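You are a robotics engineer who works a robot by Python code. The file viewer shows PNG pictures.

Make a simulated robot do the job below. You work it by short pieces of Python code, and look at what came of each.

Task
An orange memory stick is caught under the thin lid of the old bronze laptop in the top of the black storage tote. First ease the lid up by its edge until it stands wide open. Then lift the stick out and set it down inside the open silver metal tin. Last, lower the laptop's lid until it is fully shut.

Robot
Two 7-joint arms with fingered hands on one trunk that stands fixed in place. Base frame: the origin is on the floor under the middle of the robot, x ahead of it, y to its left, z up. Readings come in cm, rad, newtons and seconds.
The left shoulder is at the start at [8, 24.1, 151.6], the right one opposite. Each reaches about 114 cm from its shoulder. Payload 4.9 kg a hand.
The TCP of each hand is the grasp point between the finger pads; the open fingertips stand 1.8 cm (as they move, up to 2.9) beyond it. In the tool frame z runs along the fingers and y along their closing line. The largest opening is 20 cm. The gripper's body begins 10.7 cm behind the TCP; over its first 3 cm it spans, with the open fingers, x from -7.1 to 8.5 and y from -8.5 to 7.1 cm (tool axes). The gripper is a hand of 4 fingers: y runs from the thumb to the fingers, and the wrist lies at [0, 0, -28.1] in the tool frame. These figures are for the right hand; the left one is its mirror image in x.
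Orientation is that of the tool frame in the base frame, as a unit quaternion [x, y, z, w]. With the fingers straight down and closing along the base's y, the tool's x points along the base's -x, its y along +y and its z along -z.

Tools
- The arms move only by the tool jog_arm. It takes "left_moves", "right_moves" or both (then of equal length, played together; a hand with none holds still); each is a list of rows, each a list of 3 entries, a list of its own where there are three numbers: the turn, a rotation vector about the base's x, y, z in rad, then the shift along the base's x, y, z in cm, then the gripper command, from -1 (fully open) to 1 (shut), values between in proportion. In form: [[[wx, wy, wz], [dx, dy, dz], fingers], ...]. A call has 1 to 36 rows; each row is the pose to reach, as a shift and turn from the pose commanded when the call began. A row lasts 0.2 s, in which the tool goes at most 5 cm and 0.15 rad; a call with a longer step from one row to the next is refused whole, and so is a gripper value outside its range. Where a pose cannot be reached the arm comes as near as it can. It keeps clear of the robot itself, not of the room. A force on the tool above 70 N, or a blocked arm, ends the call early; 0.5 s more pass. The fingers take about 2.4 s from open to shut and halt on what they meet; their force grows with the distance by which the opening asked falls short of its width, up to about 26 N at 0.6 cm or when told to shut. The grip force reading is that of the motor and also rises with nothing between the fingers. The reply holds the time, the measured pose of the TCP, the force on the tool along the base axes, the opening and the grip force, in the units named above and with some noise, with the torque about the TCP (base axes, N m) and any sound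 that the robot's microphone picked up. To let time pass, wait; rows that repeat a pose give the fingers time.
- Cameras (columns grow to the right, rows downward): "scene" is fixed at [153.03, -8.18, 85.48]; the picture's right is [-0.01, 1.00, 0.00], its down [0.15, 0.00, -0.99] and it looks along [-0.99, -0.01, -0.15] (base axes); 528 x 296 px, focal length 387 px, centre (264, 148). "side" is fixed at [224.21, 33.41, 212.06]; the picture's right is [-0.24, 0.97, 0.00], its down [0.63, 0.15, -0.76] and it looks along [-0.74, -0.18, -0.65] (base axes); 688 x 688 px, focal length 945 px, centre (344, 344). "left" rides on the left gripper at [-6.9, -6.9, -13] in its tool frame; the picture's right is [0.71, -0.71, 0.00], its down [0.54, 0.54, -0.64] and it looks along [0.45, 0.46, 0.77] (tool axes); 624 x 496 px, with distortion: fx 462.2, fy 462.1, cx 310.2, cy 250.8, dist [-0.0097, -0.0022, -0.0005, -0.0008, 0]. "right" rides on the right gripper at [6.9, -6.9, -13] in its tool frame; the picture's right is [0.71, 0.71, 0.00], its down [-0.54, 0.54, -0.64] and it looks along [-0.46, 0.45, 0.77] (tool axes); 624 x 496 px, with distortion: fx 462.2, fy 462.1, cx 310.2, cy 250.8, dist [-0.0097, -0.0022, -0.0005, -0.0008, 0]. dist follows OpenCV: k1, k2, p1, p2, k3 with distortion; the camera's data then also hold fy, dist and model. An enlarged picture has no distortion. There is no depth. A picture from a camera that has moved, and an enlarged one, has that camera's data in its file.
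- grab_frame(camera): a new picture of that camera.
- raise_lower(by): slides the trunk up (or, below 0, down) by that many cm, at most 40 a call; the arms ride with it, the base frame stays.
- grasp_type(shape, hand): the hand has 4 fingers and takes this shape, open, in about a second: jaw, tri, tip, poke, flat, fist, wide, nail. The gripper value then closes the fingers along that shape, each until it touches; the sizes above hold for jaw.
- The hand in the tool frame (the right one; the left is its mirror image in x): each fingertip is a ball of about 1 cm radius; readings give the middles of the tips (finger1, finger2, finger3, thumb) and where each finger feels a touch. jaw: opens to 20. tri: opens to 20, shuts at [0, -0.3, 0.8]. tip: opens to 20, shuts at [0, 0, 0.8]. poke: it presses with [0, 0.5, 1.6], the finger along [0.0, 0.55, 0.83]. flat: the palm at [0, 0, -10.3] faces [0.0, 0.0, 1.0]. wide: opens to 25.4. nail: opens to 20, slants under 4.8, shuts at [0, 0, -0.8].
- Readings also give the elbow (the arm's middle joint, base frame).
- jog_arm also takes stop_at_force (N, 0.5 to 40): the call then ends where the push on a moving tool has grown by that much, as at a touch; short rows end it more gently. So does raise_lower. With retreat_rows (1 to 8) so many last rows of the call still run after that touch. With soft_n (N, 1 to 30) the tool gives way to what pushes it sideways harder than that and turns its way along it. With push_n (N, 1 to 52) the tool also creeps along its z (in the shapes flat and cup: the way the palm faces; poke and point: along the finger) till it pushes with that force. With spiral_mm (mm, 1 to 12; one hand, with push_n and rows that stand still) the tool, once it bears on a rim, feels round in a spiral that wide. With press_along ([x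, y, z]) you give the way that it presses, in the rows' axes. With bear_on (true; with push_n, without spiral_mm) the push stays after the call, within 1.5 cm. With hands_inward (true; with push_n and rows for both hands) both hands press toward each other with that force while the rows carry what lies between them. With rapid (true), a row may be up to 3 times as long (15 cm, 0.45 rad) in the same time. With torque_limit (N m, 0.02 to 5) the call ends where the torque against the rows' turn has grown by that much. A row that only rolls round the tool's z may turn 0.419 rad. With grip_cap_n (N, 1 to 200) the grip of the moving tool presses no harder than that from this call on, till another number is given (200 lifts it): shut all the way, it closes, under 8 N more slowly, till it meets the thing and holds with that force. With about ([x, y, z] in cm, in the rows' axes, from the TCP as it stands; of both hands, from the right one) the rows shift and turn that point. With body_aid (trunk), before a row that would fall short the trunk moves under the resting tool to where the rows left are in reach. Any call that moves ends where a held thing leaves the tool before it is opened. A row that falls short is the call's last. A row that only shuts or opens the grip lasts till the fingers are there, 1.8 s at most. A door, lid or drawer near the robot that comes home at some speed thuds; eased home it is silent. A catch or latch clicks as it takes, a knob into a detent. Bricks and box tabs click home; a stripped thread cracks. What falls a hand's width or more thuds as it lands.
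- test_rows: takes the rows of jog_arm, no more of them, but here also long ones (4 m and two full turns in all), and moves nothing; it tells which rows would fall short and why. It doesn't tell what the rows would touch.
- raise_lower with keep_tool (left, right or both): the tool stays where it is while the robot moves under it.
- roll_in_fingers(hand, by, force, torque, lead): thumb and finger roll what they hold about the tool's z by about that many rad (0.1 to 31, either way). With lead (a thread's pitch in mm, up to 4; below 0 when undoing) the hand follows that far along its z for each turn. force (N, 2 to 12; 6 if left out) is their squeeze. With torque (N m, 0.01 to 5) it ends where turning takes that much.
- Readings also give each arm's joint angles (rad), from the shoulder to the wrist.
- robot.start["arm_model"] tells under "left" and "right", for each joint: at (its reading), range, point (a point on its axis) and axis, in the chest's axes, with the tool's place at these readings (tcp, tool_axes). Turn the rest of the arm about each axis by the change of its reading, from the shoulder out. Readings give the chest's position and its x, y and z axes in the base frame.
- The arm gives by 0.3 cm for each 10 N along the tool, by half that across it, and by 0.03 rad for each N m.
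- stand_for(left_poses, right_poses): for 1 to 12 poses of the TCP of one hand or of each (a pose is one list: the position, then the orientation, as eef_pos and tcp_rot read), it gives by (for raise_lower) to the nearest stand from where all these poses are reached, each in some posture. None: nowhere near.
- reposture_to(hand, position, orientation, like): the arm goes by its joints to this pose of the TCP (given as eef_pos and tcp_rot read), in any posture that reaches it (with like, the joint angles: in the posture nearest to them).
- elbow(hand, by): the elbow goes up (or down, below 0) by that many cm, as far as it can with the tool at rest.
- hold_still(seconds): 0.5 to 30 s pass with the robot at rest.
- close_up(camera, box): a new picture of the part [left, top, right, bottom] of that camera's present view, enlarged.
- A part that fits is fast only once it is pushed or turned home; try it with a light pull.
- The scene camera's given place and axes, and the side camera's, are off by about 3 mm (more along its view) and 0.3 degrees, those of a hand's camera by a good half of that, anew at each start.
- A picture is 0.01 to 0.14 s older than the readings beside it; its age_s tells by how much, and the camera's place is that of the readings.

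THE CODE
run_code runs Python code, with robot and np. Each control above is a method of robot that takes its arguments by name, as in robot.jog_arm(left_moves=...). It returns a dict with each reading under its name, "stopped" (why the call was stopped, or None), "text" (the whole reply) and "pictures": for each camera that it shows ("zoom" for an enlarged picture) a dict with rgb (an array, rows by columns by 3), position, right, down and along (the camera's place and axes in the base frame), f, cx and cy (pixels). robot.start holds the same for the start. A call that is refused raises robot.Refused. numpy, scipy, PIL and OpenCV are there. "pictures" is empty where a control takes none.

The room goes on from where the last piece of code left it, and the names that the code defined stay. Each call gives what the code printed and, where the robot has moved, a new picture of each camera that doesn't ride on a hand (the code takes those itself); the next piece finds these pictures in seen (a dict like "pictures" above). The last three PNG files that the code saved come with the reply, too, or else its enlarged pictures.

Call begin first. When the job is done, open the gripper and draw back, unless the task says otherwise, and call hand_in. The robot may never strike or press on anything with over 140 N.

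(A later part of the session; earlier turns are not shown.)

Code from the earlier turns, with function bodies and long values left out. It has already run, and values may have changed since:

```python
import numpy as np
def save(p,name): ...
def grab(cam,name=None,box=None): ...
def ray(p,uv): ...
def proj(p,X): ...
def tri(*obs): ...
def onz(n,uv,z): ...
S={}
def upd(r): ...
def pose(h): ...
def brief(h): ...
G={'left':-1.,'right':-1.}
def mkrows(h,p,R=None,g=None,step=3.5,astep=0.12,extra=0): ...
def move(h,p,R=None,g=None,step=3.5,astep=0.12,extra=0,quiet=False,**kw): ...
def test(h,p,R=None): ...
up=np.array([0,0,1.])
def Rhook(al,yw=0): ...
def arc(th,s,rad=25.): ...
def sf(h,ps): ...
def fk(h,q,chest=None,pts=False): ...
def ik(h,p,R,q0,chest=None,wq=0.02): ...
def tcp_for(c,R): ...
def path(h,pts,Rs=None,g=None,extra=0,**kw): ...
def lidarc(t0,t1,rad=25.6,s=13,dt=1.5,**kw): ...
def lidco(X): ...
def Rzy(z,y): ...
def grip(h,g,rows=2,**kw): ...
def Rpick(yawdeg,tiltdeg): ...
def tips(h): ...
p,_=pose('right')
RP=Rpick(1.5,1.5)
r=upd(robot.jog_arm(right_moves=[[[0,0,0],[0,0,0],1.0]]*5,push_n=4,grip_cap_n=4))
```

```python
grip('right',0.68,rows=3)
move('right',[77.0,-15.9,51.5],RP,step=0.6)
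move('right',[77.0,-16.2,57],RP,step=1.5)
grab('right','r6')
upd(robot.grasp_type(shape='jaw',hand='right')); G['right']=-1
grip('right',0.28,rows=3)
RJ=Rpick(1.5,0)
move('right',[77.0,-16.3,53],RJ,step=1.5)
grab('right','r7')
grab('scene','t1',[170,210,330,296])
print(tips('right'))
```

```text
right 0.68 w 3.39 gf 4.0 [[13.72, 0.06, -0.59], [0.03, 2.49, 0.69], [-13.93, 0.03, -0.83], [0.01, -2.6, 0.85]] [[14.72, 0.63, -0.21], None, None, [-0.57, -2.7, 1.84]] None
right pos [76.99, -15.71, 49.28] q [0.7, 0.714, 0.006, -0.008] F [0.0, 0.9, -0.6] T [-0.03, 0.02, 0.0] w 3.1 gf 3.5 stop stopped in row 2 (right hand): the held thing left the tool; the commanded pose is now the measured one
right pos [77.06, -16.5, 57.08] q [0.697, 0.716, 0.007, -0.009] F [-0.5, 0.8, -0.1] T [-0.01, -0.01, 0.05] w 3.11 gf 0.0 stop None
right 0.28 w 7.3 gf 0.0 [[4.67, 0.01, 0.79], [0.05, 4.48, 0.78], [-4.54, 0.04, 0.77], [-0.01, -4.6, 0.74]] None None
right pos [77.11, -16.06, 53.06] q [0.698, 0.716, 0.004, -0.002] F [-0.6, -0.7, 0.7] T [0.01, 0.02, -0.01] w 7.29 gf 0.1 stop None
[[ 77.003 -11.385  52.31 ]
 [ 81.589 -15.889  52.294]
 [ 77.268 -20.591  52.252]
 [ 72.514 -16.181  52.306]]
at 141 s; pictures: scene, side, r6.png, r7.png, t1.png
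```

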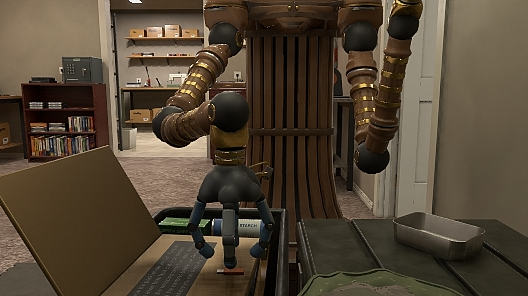

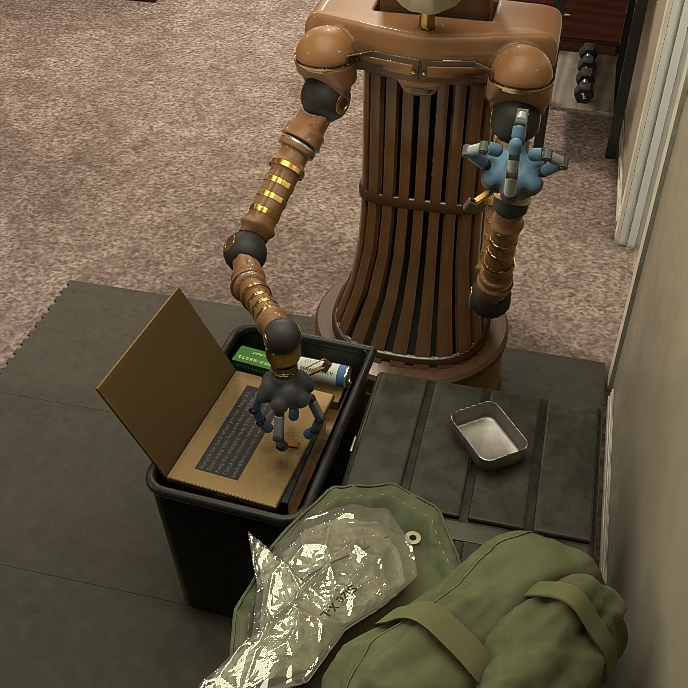

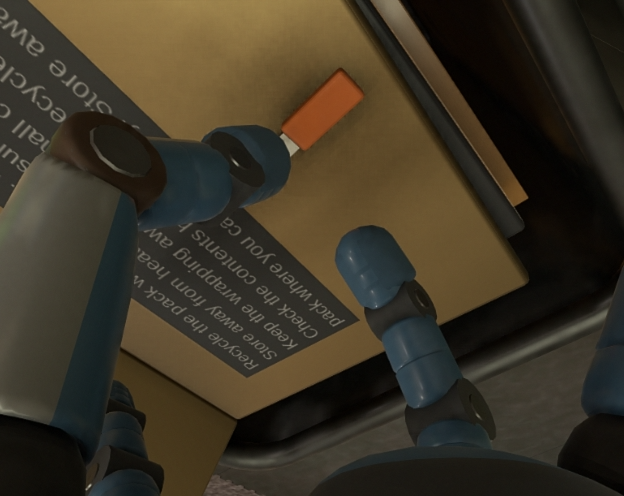

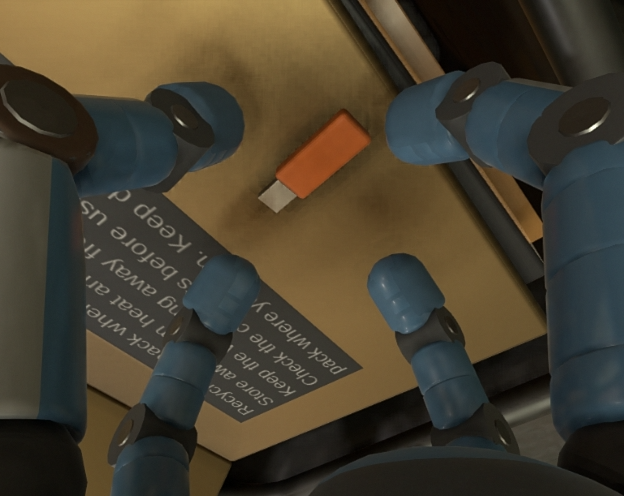

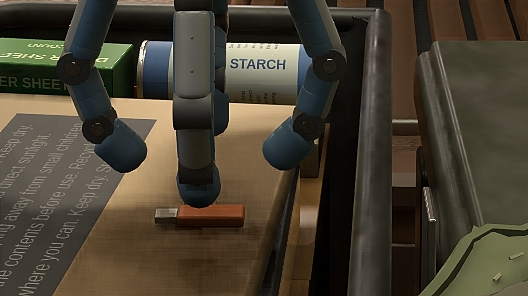

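```python
cs=np.array([onz('r7',u,z) for u,z in [((344,109),48.25),((370,140),48.25),((257,199),48.05),((276,213),48.05)]]); print(cs,cs.mean(0))
c=cs.mean(0)
r=move('right',[c[0],c[1],49.4],RJ,step=0.3,stop_at_force=3); print(r.get('right_touch'))
r=grip('right',1.0,rows=4,grip_cap_n=3); brief('right')
grab('right','r8')
grab('scene','t1',[170,210,330,296])
```

```text
[[ 76.345 -13.521  48.25 ]
 [ 78.104 -13.615  48.25 ]
 [ 76.905 -19.281  48.05 ]
 [ 78.054 -19.217  48.05 ]] [ 77.352 -16.409  48.15 ]
right pos [77.27, -16.4, 49.46] q [0.698, 0.717, 0.001, 0.001] F [-1.1, 0.2, 1.0] T [0.0, 0.04, -0.01] w 7.29 gf 0.0 stop stopped in row 13 (right hand): the force on the tool changed by as much as was asked; the commanded pose now lies on the row's line, as far along as the tool got
[None, [-0.01, 4.43, 1.83], None, [0.0, -4.88, 1.86]]
right 1.0 w 4.27 gf 0.0 [[3.45, -0.01, 0.78], [-0.08, 2.96, 0.81], [-3.47, -0.01, 0.82], [-0.08, -2.92, 0.77]] [[3.0, -0.08, 1.35], None, [-2.97, -0.01, 1.38], None] None
right pos [77.27, -16.39, 49.5] q [0.698, 0.717, 0.001, 0.001] F [0.1, 0.6, 1.6] T [0.03, 0.01, -0.02] w 4.27 gf 0.0 stop None
at 146 s; pictures: scene, side, r8.png, t1.png
```

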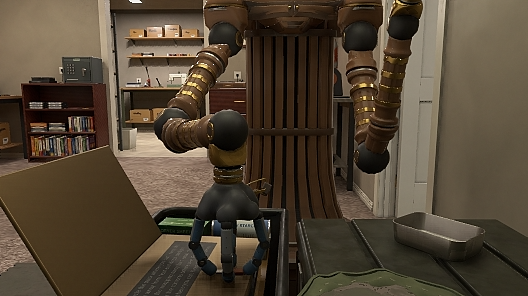

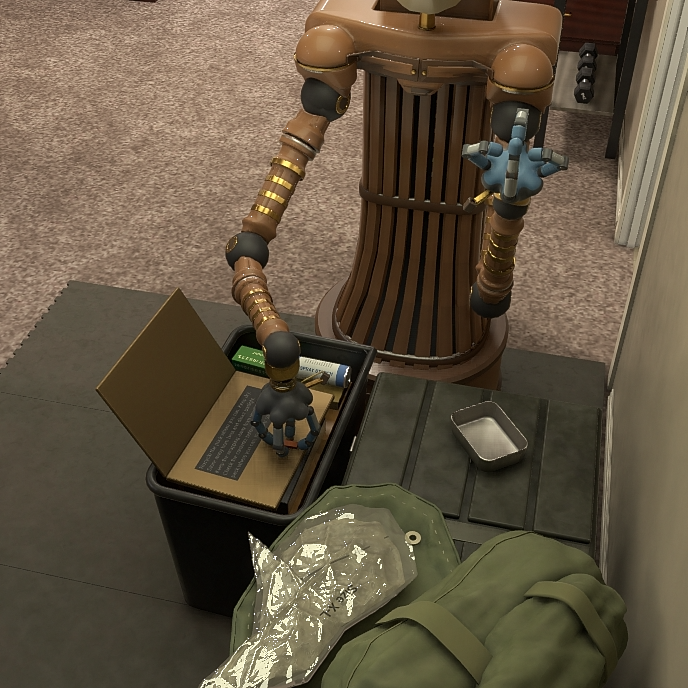

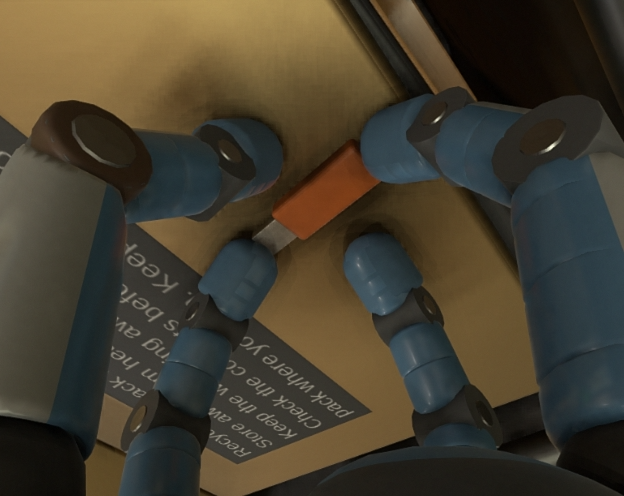

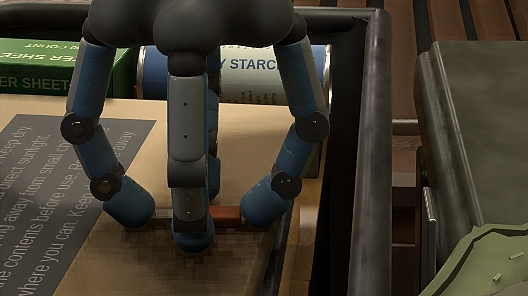

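```python
r=grip('right',1.0,rows=4); brief('right')
p,_=pose('right')
r=move('right',p+np.array([-0.7,-1.0,0]),Rpick(31.5,0),step=0.3,astep=0.05); print(r.get('right_touch'),r['right_fingertips'])
grab('right','r8')
grab('scene','t1',[170,210,330,296])
```

```text
right 1.0 w 2.53 gf 3.0 [[3.45, -0.01, 0.78], [-0.02, 1.69, 0.85], [-3.29, 0.0, 0.77], [-0.03, -1.59, 0.82]] [[2.82, 0.03, 1.14], [0.0, 0.89, 1.15], [-2.8, -0.04, 1.32], [0.08, -0.93, 1.15]] None
right pos [77.27, -16.4, 49.51] q [0.698, 0.717, 0.001, 0.001] F [0.0, -0.1, 1.8] T [0.03, -0.02, 0.0] w 2.53 gf 3.0 stop None
right pos [76.58, -17.43, 49.59] q [0.489, 0.872, -0.003, 0.001] F [0.6, 1.9, 3.9] T [0.04, -0.01, -0.02] w 2.46 gf 3.2 stop None
[[2.61, 0.07, 1.31], [0.09, 0.87, 1.28], [-2.96, 0.01, 1.4], [0.01, -0.92, 1.33]] [[3.25, -0.02, 0.74], [0.05, 1.48, 0.76], [-3.2, -0.03, 0.66], [-0.06, -1.48, 0.82]]
at 150 s; pictures: scene, side, r8.png, t1.png
```

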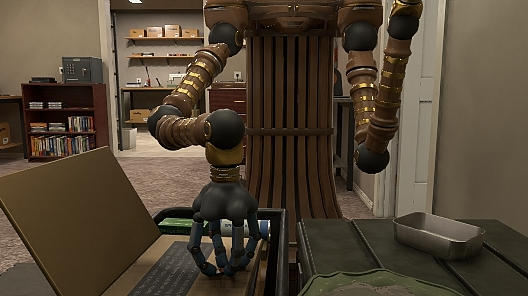

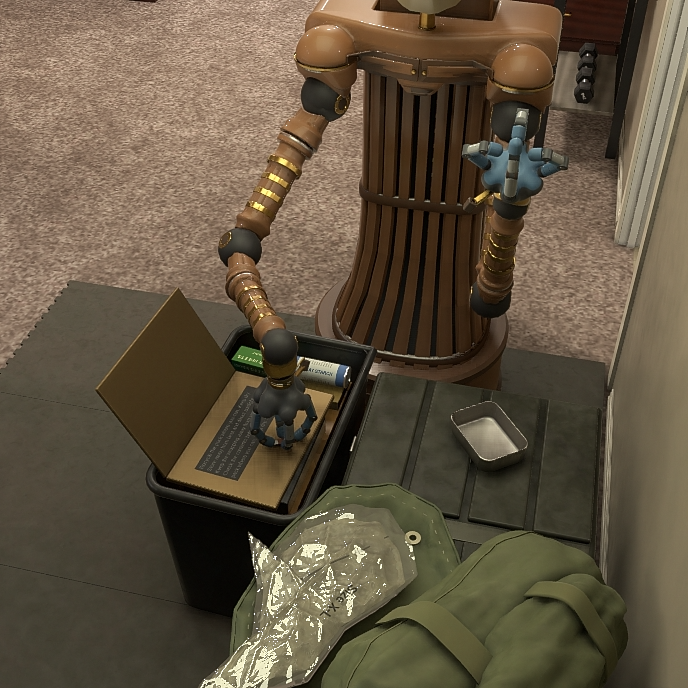

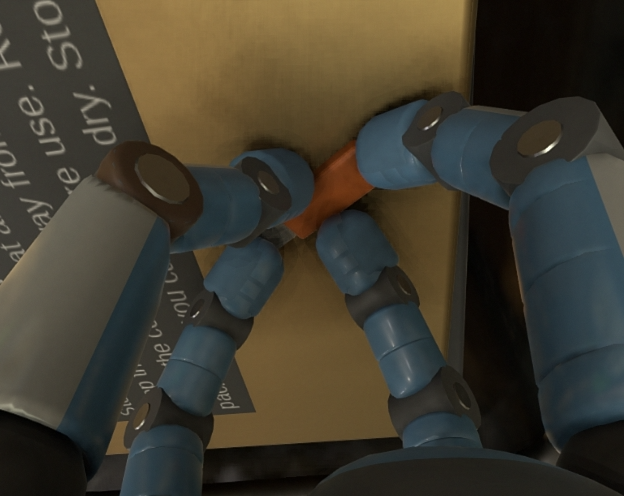

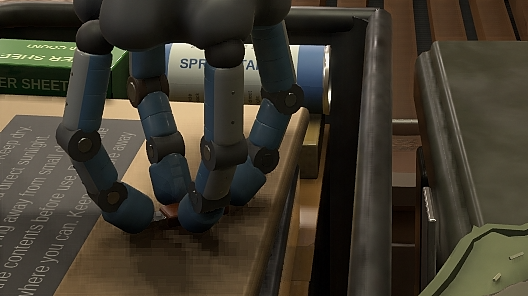

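```python
p,_=pose('right')
r=move('right',p+np.array([-1.0,-1.3,-0.03]),Rpick(84,0),step=0.3,astep=0.06); print(r.get('right_touch'),r['right_fingertips'])
grab('right','r8')
r=grip('right',0.25,rows=3,grip_cap_n=200)
if r['stopped']: r=grip('right',0.25,rows=3)
p,_=pose('right')
move('right',p+up*3,Rpick(84,0),step=0.6)
grab('right','r7')
grab('scene','t1',[170,210,330,296])
```

```text
right pos [75.35, -18.82, 49.5] q [0.055, 0.998, 0.002, 0.001] F [0.9, 1.0, 6.1] T [0.0, -0.01, 0.0] w 2.46 gf 2.7 stop None
[[2.59, -0.01, 1.3], [0.16, 0.94, 1.22], [-3.04, 0.26, 1.73], [-0.01, -0.95, 1.33]] [[3.24, -0.18, 0.66], [-0.05, 1.52, 0.69], [-3.2, -0.03, 0.66], [0.01, -1.42, 0.75]]
right 0.25 w 7.39 gf 0.1 [[4.69, -0.06, 0.79], [0.04, 4.79, 0.89], [-4.69, 0.01, 0.91], [0.01, -4.67, 0.84]] None None
right pos [75.6, -18.88, 52.27] q [0.052, 0.999, -0.002, 0.0] F [0.4, -0.9, -0.4] T [0.01, -0.01, -0.04] w 7.4 gf 0.0 stop None
at 157 s; pictures: scene, side, r8.png, r7.png, t1.png
```

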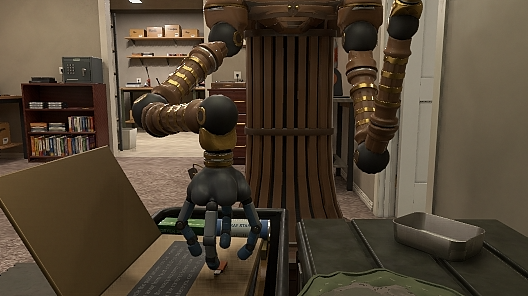

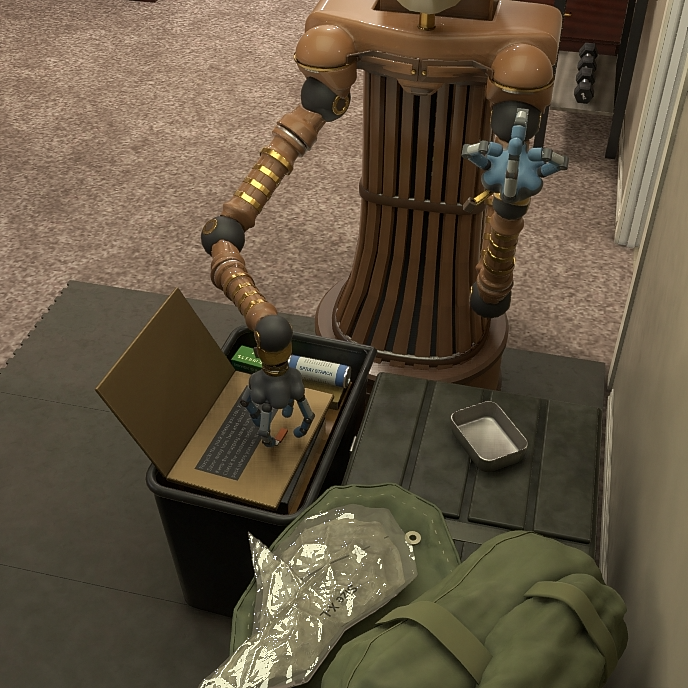

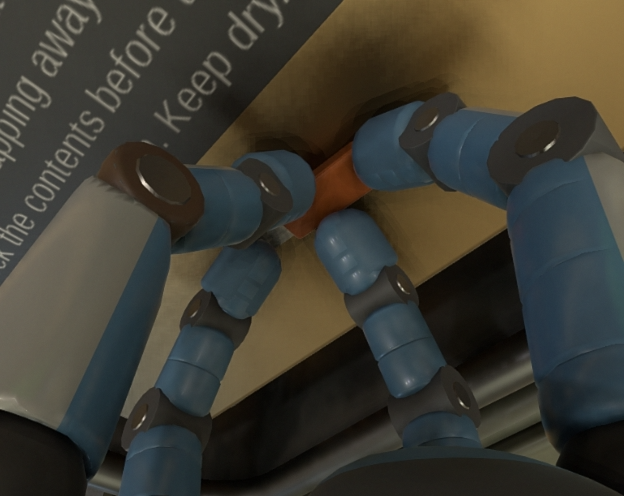

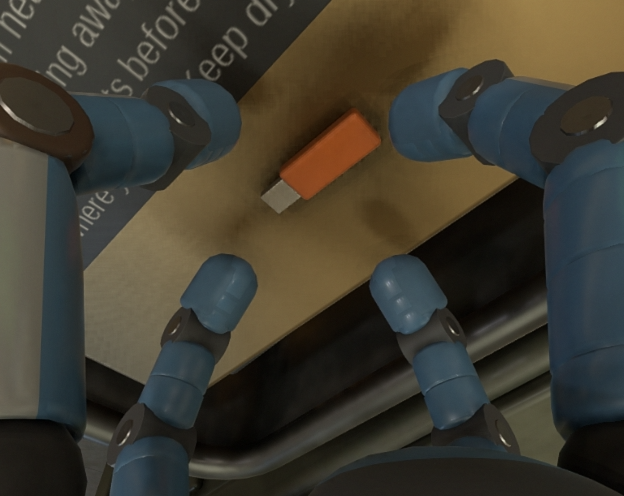

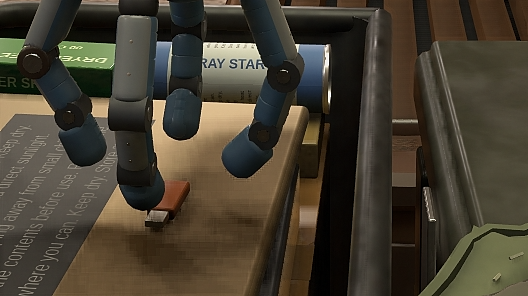

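```python
cs=np.array([onz('r7',u,48.25) for u in [(355,110),(381,141),(307,198),(279,172)]]); print(cs,cs.mean(0))
ax=(cs[2]+cs[3]-cs[0]-cs[1]); ax/=np.linalg.norm(ax); ya=np.degrees(np.arctan2(ax[1],ax[0])); print(ya)
gp=cs.mean(0)+ax*0.3
RN=Rpick(90+ya,0)
move('right',[gp[0],gp[1],57],RN,step=1.5)
upd(robot.grasp_type(shape='nail',hand='right')); G['right']=-1
grip('right',0.69,rows=3)
move('right',[gp[0],gp[1],50.5],RN,step=1.5,stop_at_force=4)
print(tips('right'))
grab('right','r7')
grab('scene','t1',[150,200,330,296])
```

```text
[[ 72.586 -19.028  48.25 ]
 [ 72.878 -17.357  48.25 ]
 [ 76.846 -17.949  48.25 ]
 [ 76.578 -19.665  48.25 ]] [ 74.722 -18.5    48.25 ]
-8.770986043674412
right pos [74.91, -18.39, 57.07] q [0.073, 0.997, 0.003, 0.002] F [-0.7, 0.8, -1.0] T [-0.01, 0.02, -0.02] w 7.4 gf 0.1 stop None
right 0.69 w 3.1 gf 0.0 [[14.44, -0.02, -1.24], [0.04, 2.51, -0.82], [-14.5, -0.07, -1.32], [0.0, -2.52, -0.8]] None None
right pos [75.03, -18.64, 50.55] q [0.078, 0.997, -0.003, -0.003] F [-0.4, 0.2, 0.5] T [0.01, 0.01, -0.01] w 3.1 gf 0.2 stop None
[[ 60.89  -16.417  51.689]
 [ 75.386 -16.15   51.354]
 [ 89.375 -20.869  51.86 ]
 [ 74.643 -21.125  51.366]]
at 166 s; pictures: scene, side, r7.png, t1.png
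```

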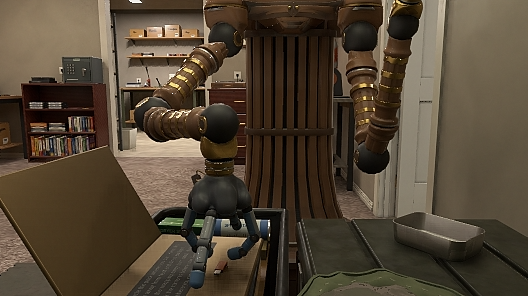

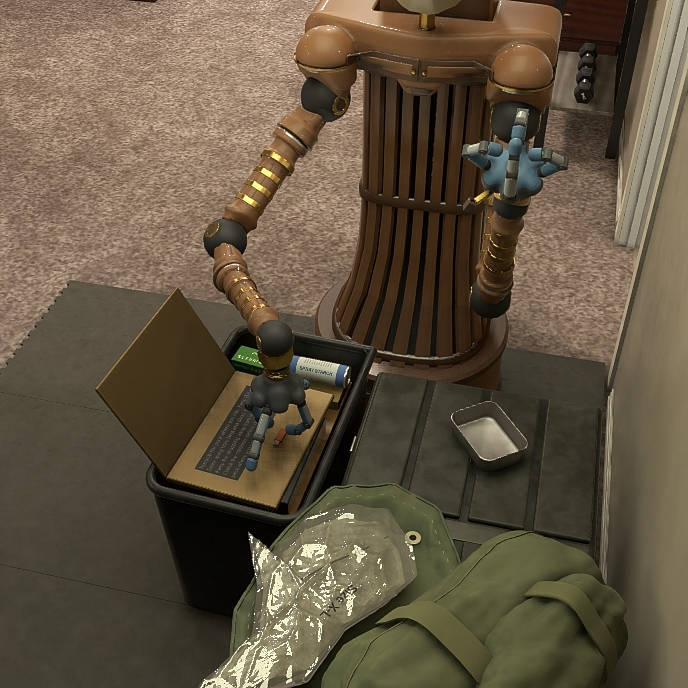

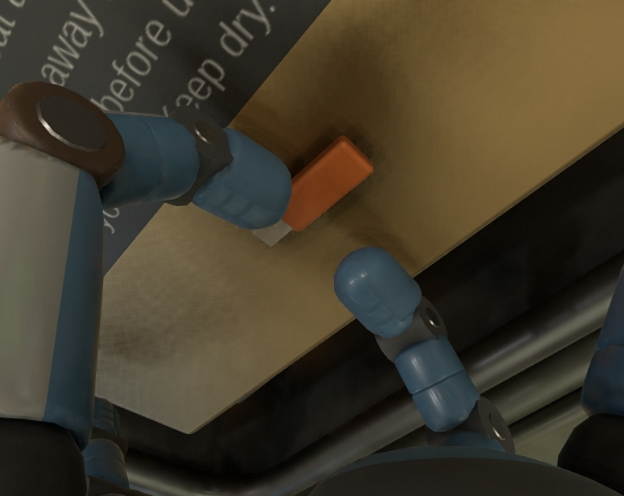

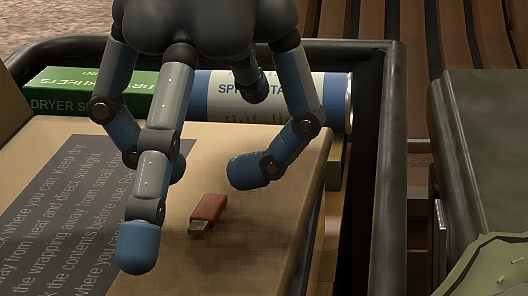

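```python
cs=np.array([onz('r7',u,48.25) for u in [(346,136),(373,168),(301,230)]]); print(cs,(cs[0]+cs[2])/2)
gp=(cs[0]+cs[2])/2+ax*0.3
r=move('right',[gp[0],gp[1],47.9],RN,step=0.3,stop_at_force=3); print(r.get('right_touch'))
def show(r,h='right'): t=r['text']; print(t[t.find(h+'_eef'):t.find(h+'_joint')], r['stopped'])
r=upd(robot.jog_arm(right_moves=[[[0,0,0],[0,0,0],G['right']]]*8,push_n=3)); show(r)
grab('right','r7')
G['right']=1.0
r=upd(robot.jog_arm(right_moves=[[[0,0,0],[0,0,0],1.0]]*6,push_n=3,grip_cap_n=5)); show(r)
grab('right','r8')
grab('scene','t1',[170,230,280,296])
```

```text
[[ 72.367 -19.07   48.25 ]
 [ 72.781 -17.438  48.25 ]
 [ 76.755 -17.945  48.25 ]] [ 74.561 -18.508  48.25 ]
right pos [74.93, -18.5, 47.91] q [0.079, 0.997, -0.003, 0.002] F [-0.1, 0.4, 0.3] T [0.03, 0.02, -0.01] w 3.1 gf 0.1 stop None
None
right_eef_pos: [74.84, -18.57, 47.53]
right_tcp_rot: [0.079, 0.997, -0.002, 0.002]
right_wrist_force: [0.5, -0.7, 2.4]
right_mean force: [0.25, 0.07, 1.39]
right_torque: [0.01, -0.03, 0.03]
right_grip_width: 3.11
right_gripper_force: 0.1
right_shape: nail
right_fingertips: [[14.32, -0.01, -1.06], [0.04, 2.51, -0.82], [-14.51, 0.02, -1.39], [0.0, -2.52, -0.8]]
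right_touch: [-, [0.03, 2.44, 0.07], -, [-0.01, -2.54, 0.11]]
 None
right_eef_pos: [74.89, -18.57, 47.56]
right_tcp_rot: [0.079, 0.997, -0.001, 0.0]
right_wrist_force: [-0.1, 0.5, 5.9]
right_mean force: [-0.22, 0.03, 3.61]
right_torque: [0.01, 0.06, 0.01]
right_grip_width: 1.58
right_gripper_force: 4.9
right_shape: nail
right_fingertips: [[13.6, -0.02, -0.65], [-0.04, 1.67, -0.82], [-13.7, 0.02, -0.58], [0.03, -1.6, -0.88]]
right_touch: [[13.74, -0.03, 0.26], [-0.07, 0.91, -0.69], [-13.71, 0.02, 0.2], [-0.01, -0.88, -0.71]]
 None
at 172 s; pictures: scene, side, r7.png, r8.png, t1.png
```

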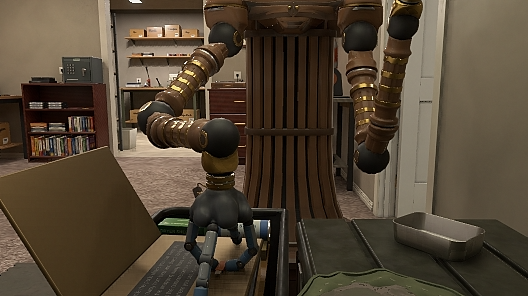

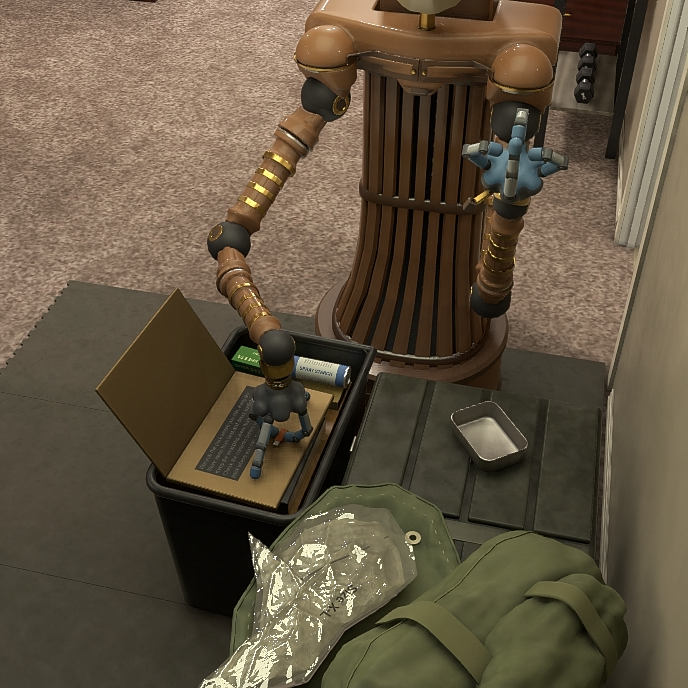

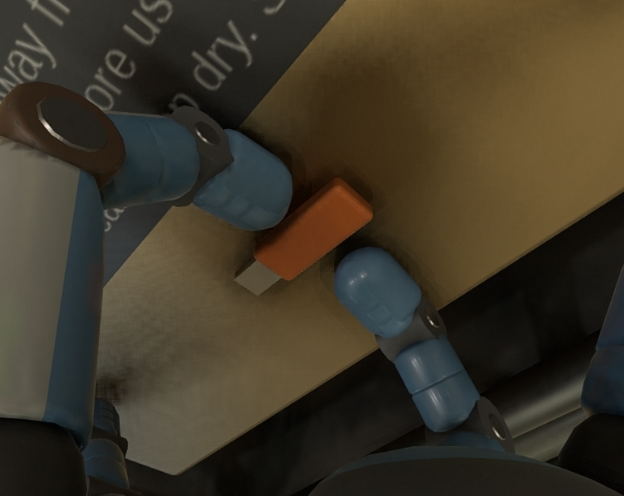

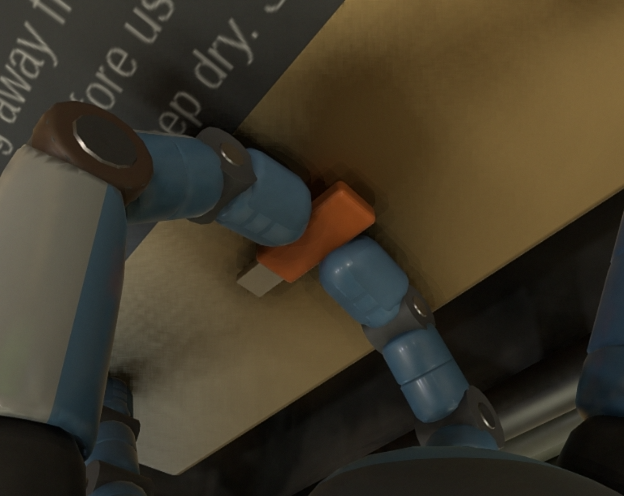

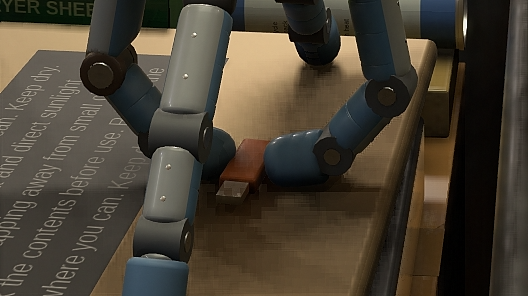

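```python
p,_=pose('right')
r=move('right',p+up*1.3,RN,step=0.4); show(r)
grab('right','r8',[200,140,420,330])
r=upd(robot.hold_still(seconds=6)); show(r)
grab('right','r9',[200,140,420,330])
grab('scene','t1',[170,230,280,296])
```

```text
right pos [74.87, -18.59, 48.63] q [0.076, 0.997, 0.001, 0.002] F [-0.1, -0.9, 0.6] T [0.0, -0.05, -0.03] w 1.58 gf 5.2 stop None
right_eef_pos: [74.87, -18.59, 48.63]
right_tcp_rot: [0.076, 0.997, 0.001, 0.002]
right_wrist_force: [-0.1, -0.9, 0.6]
right_torque: [0.0, -0.05, -0.03]
right_grip_width: 1.58
right_gripper_force: 5.2
right_shape: nail
right_fingertips: [[13.27, 0.04, -0.15], [-0.04, 1.67, -0.82], [-12.18, 0.02, 0.29], [0.03, -1.68, -0.87]]
right_touch: [-, [0.0, 0.88, -0.67], [-12.19, 0.07, 1.28], [-0.05, -0.96, -0.76]]
 None
right_eef_pos: [74.87, -18.59, 48.63]
right_tcp_rot: [0.076, 0.997, 0.001, 0.002]
right_wrist_force: [0.1, 0.3, -0.5]
right_mean force: [0.14, -0.02, 0.29]
right_torque: [0.0, -0.06, -0.03]
right_grip_width: 1.58
right_gripper_force: 5.0
right_shape: nail
right_fingertips: [[13.27, 0.04, -0.15], [-0.04, 1.67, -0.82], [-12.24, 0.0, 0.41], [0.03, -1.68, -0.87]]
right_touch: [-, [0.01, 0.87, -0.67], [-12.17, 0.06, 1.36], [-0.01, -0.87, -0.68]]
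 None
at 179 s; pictures: scene, side, r8.png, r9.png, t1.png
```

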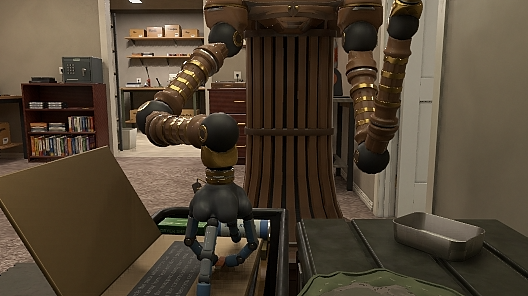

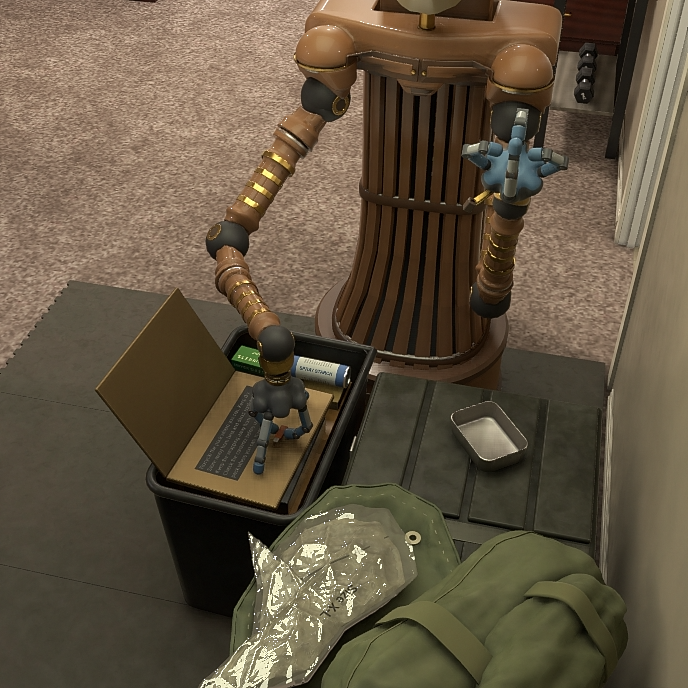

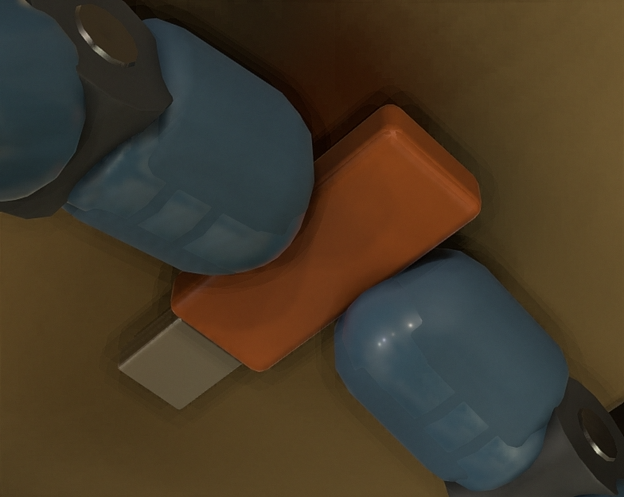

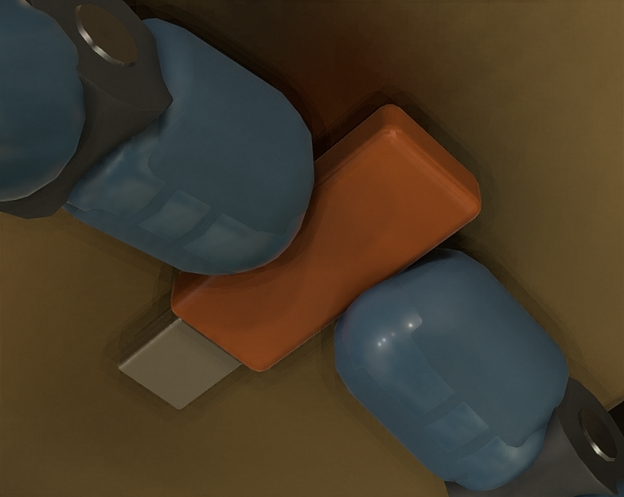

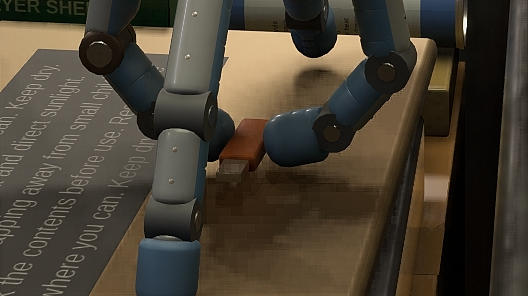

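```python
p,_=pose('right')
r=move('right',p+up*5,RN,step=0.8); show(r)
r=move('right',[74.5,-17,60],RN,step=1.2); show(r)
print(S['right_joint angles'],S['right_elbow'])
grab('right','r9')
grab('scene','t1',[150,150,350,296])
```

```text
right pos [74.97, -18.64, 53.8] q [0.076, 0.997, 0.001, 0.001] F [-0.1, -0.4, 0.1] T [0.0, -0.02, 0.03] w 1.58 gf 5.0 stop None
right_eef_pos: [74.97, -18.64, 53.8]
right_tcp_rot: [0.076, 0.997, 0.001, 0.001]
right_wrist_force: [-0.1, -0.4, 0.1]
right_torque: [0.0, -0.02, 0.03]
right_grip_width: 1.58
right_gripper_force: 5.0
right_shape: nail
right_fingertips: [[13.27, 0.04, -0.15], [-0.04, 1.67, -0.82], [-12.24, 0.0, 0.41], [0.03, -1.68, -0.87]]
right_touch: [-, [-0.01, 0.92, -0.71], -, [0.03, -0.98, -0.72]]
 None
right pos [74.44, -16.7, 60.06] q [0.075, 0.997, 0.0, -0.002] F [0.1, 0.8, 0.2] T [0.01, -0.02, 0.01] w 1.52 gf 4.9 stop None
right_eef_pos: [74.44, -16.7, 60.06]
right_tcp_rot: [0.075, 0.997, 0.0, -0.002]
right_wrist_force: [0.1, 0.8, 0.2]
right_torque: [0.01, -0.02, 0.01]
right_grip_width: 1.52
right_gripper_force: 4.9
right_shape: nail
right_fingertips: [[13.27, 0.04, -0.15], [-0.15, 1.65, -0.81], [-12.08, -0.04, 0.34], [-0.09, -1.6, -0.8]]
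right_touch: [-, [-0.06, 0.89, -0.64], -, [-0.05, -0.92, -0.76]]
 None
[0.588, 1.018, -1.253, 1.513, 0.983, -1.808, -0.658] [42.37, -42.39, 80.14]
at 183 s; pictures: scene, side, r9.png, t1.png
```

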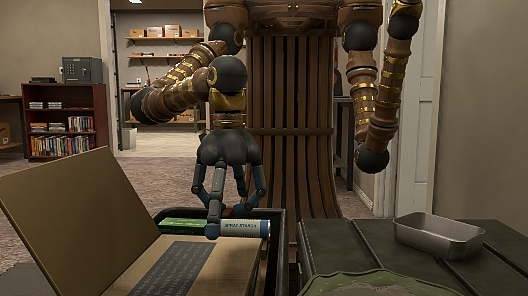

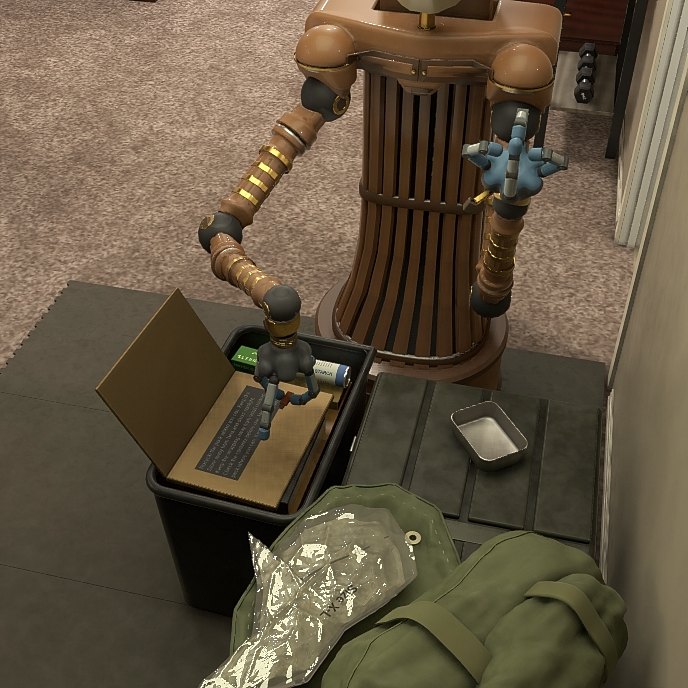

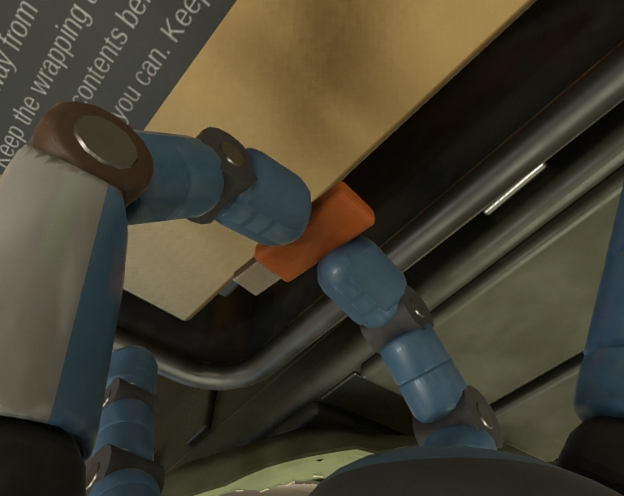

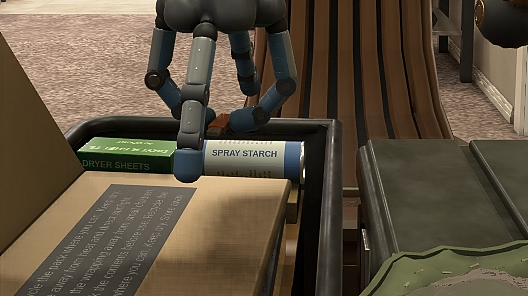

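```python
u=np.array([0.785,0.619,0]); TC=np.array([68.5,29.7,0])
def Rtin(t): return Rzy(-up*np.cos(np.radians(t))+u*np.sin(np.radians(t)),u)
for t in (0,4,8):
    q,er=ik('right',TC+up*50,Rtin(t),np.array([-0.3,1.1,-1.1,0.9,1,-1.5,0.4])); print(t,q,er); test('right',TC+up*50,Rtin(t))
RT=Rtin(6)
r=move('right',[71,3,62],Rpick(60,0),step=1.3,astep=0.05); 
print(S['right_joint angles'],S['right_elbow'],r.get('right_touch'))
test('right',TC+up*62,RT)
```

```text
0 [-0.453  1.118 -1.061  0.628  0.907 -1.474  0.327] 9.799657816479158e-07
every row is in reach
right fingertips at the last pose, as now bent (base frame): [[60.2, 40.0, 50.0], [69.8, 30.5, 50.7], [75.9, 20.0, 49.5], [67.2, 28.5, 50.7]]
4 [-0.372  1.078 -1.113  0.795  0.885 -1.452  0.403] 1.5819708908491085e-06
every row is in reach
right fingertips at the last pose, as now bent (base frame): [[60.2, 40.0, 50.0], [69.8, 30.5, 50.8], [76.0, 20.0, 49.5], [67.2, 28.5, 50.5]]
8 [-0.308  1.044 -1.151  0.922  0.847 -1.422  0.46 ] 2.22984020848726e-06
every row is in reach
right fingertips at the last pose, as now bent (base frame): [[60.2, 40.0, 50.0], [69.7, 30.4, 50.9], [76.0, 20.1, 49.5], [67.1, 28.5, 50.4]]
right pos [70.99, 2.82, 61.89] q [0.258, 0.966, 0.0, 0.003] F [0.6, 0.3, -0.3] T [0.08, -0.01, 0.03] w 1.51 gf 5.1 stop None
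[0.276, 1.08, -1.267, 1.478, 1.031, -1.787, 0.014] [47.79, -31.17, 82.47] [None, [-0.04, 0.88, -0.69], None, [-0.02, -0.97, -0.7]]
every row is in reach
right fingertips at the last pose, as now bent (base frame): [[60.2, 40.1, 62.2], [69.7, 30.7, 62.9], [76.0, 20.2, 61.5], [67.1, 28.7, 62.6]]
at 187 s; pictures: scene, side
```

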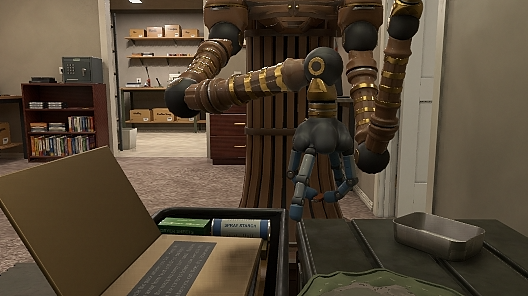

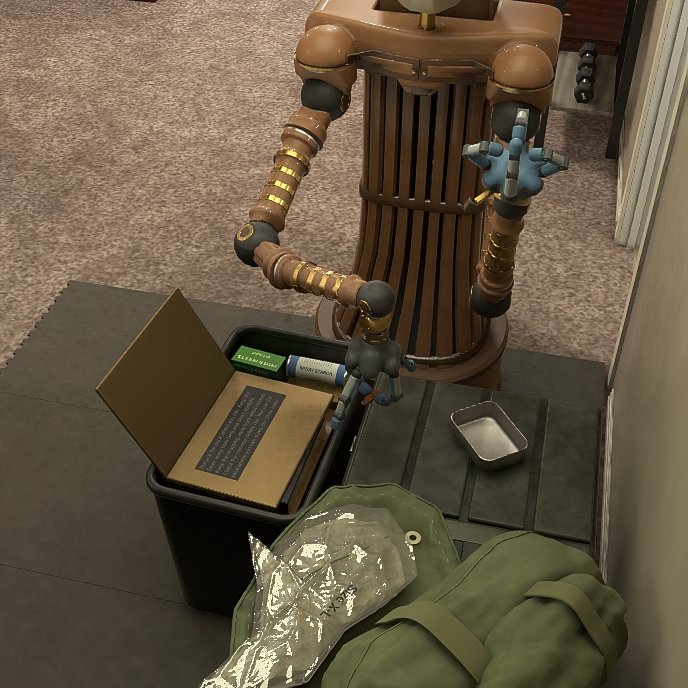

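```python
RT=Rtin(3)
r=move('right',TC+up*61,RT,step=1.3,astep=0.05); print(r.get('right_touch'),S['right_joint angles'],S['right_elbow'])
print(tips('right'))
grab('right','r10')
grab('scene','t1',[350,140,528,280])
grab('side','t2',[400,330,570,500])
```

```text
right pos [68.51, 29.7, 60.96] q [0.439, 0.898, 0.023, 0.009] F [1.0, 0.3, 0.4] T [0.05, -0.01, 0.02] w 1.53 gf 4.6 stop None
[None, [0.03, 0.84, -0.74], None, [-0.03, -0.86, -0.62]] [-0.312, 1.178, -1.131, 0.948, 0.976, -1.616, 0.48] [46.57, -7.6, 86.9]
[[60.384 40.19  61.165]
 [69.834 30.662 61.901]
 [75.912 20.155 60.57 ]
 [67.275 28.621 61.68 ]]
at 192 s; pictures: scene, side, r10.png, t1.png, t2.png
```

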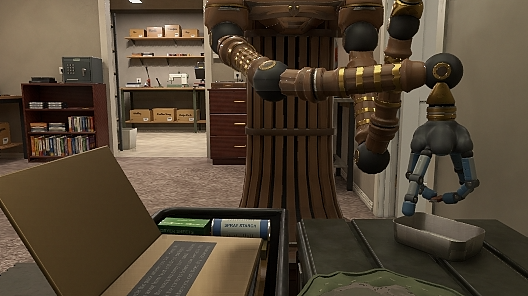

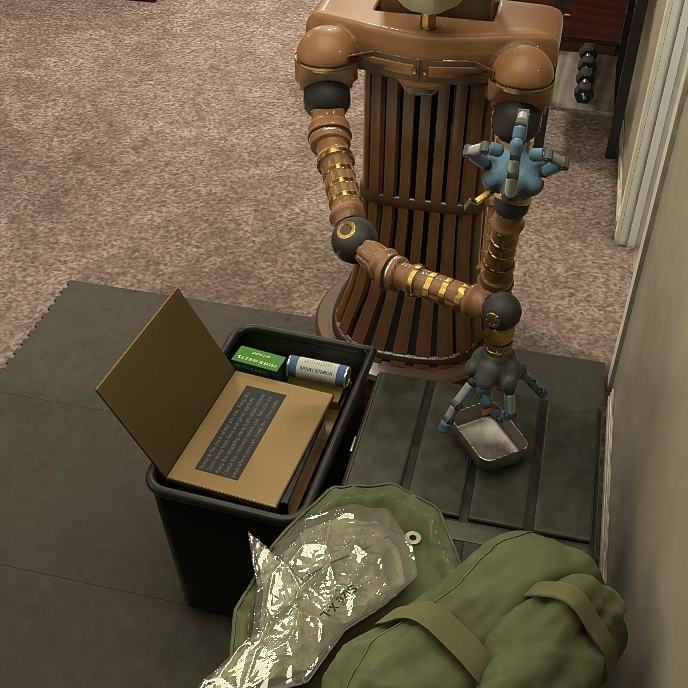

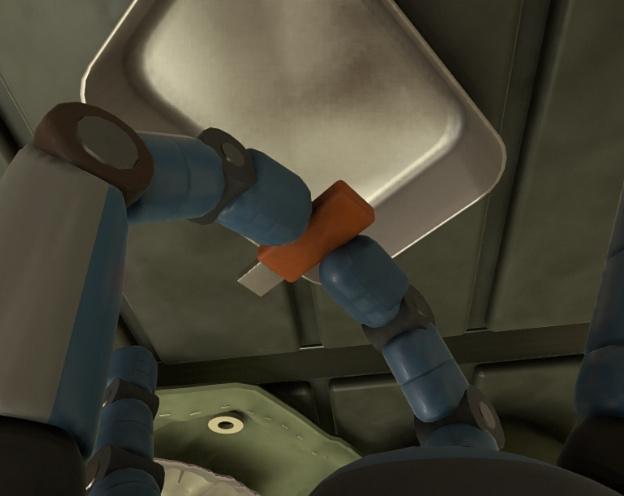

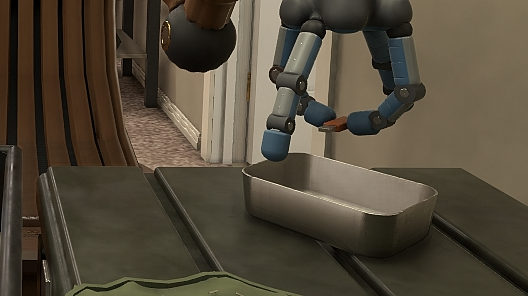

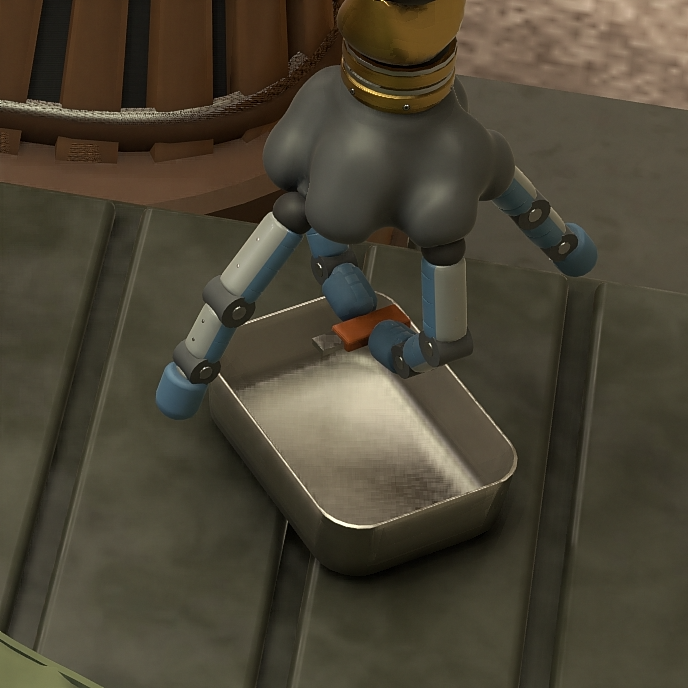

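```python
v=np.array([-0.619,0.785,0])
for nm,uv in [('long',(400,8)),('long',(490,123)),('far short',(400,252)),('far short',(487,193)),('near short',(100,52)),('near short',(134,2))]:
    d=onz('r10',uv,54.9)-TC; print(nm,round(d@u,2),round(d@v,2))
r=move('right',TC+up*52.5,RT,step=0.6,stop_at_force=3); print(r.get('right_touch'))
print(tips('right'))
grab('right','r10')
grab('scene','t1',[370,170,528,280])
grab('side','t2',[410,350,570,510])
```

```text
long -1.44 6.51
long 5.16 6.44
far short 8.33 -1.08
far short 8.4 4.35
near short -8.57 -2.58
near short -8.56 -0.13
right pos [68.45, 29.74, 52.37] q [0.435, 0.9, 0.024, 0.009] F [-0.7, -0.4, 0.2] T [0.01, 0.04, 0.03] w 1.43 gf 4.9 stop None
[None, [-0.01, 0.85, -0.6], None, [-0.02, -0.9, -0.57]]
[[60.231 40.157 52.584]
 [69.734 30.816 53.307]
 [75.937 20.262 51.972]
 [67.224 28.649 53.087]]
at 196 s; pictures: scene, side, r10.png, t1.png, t2.png
```

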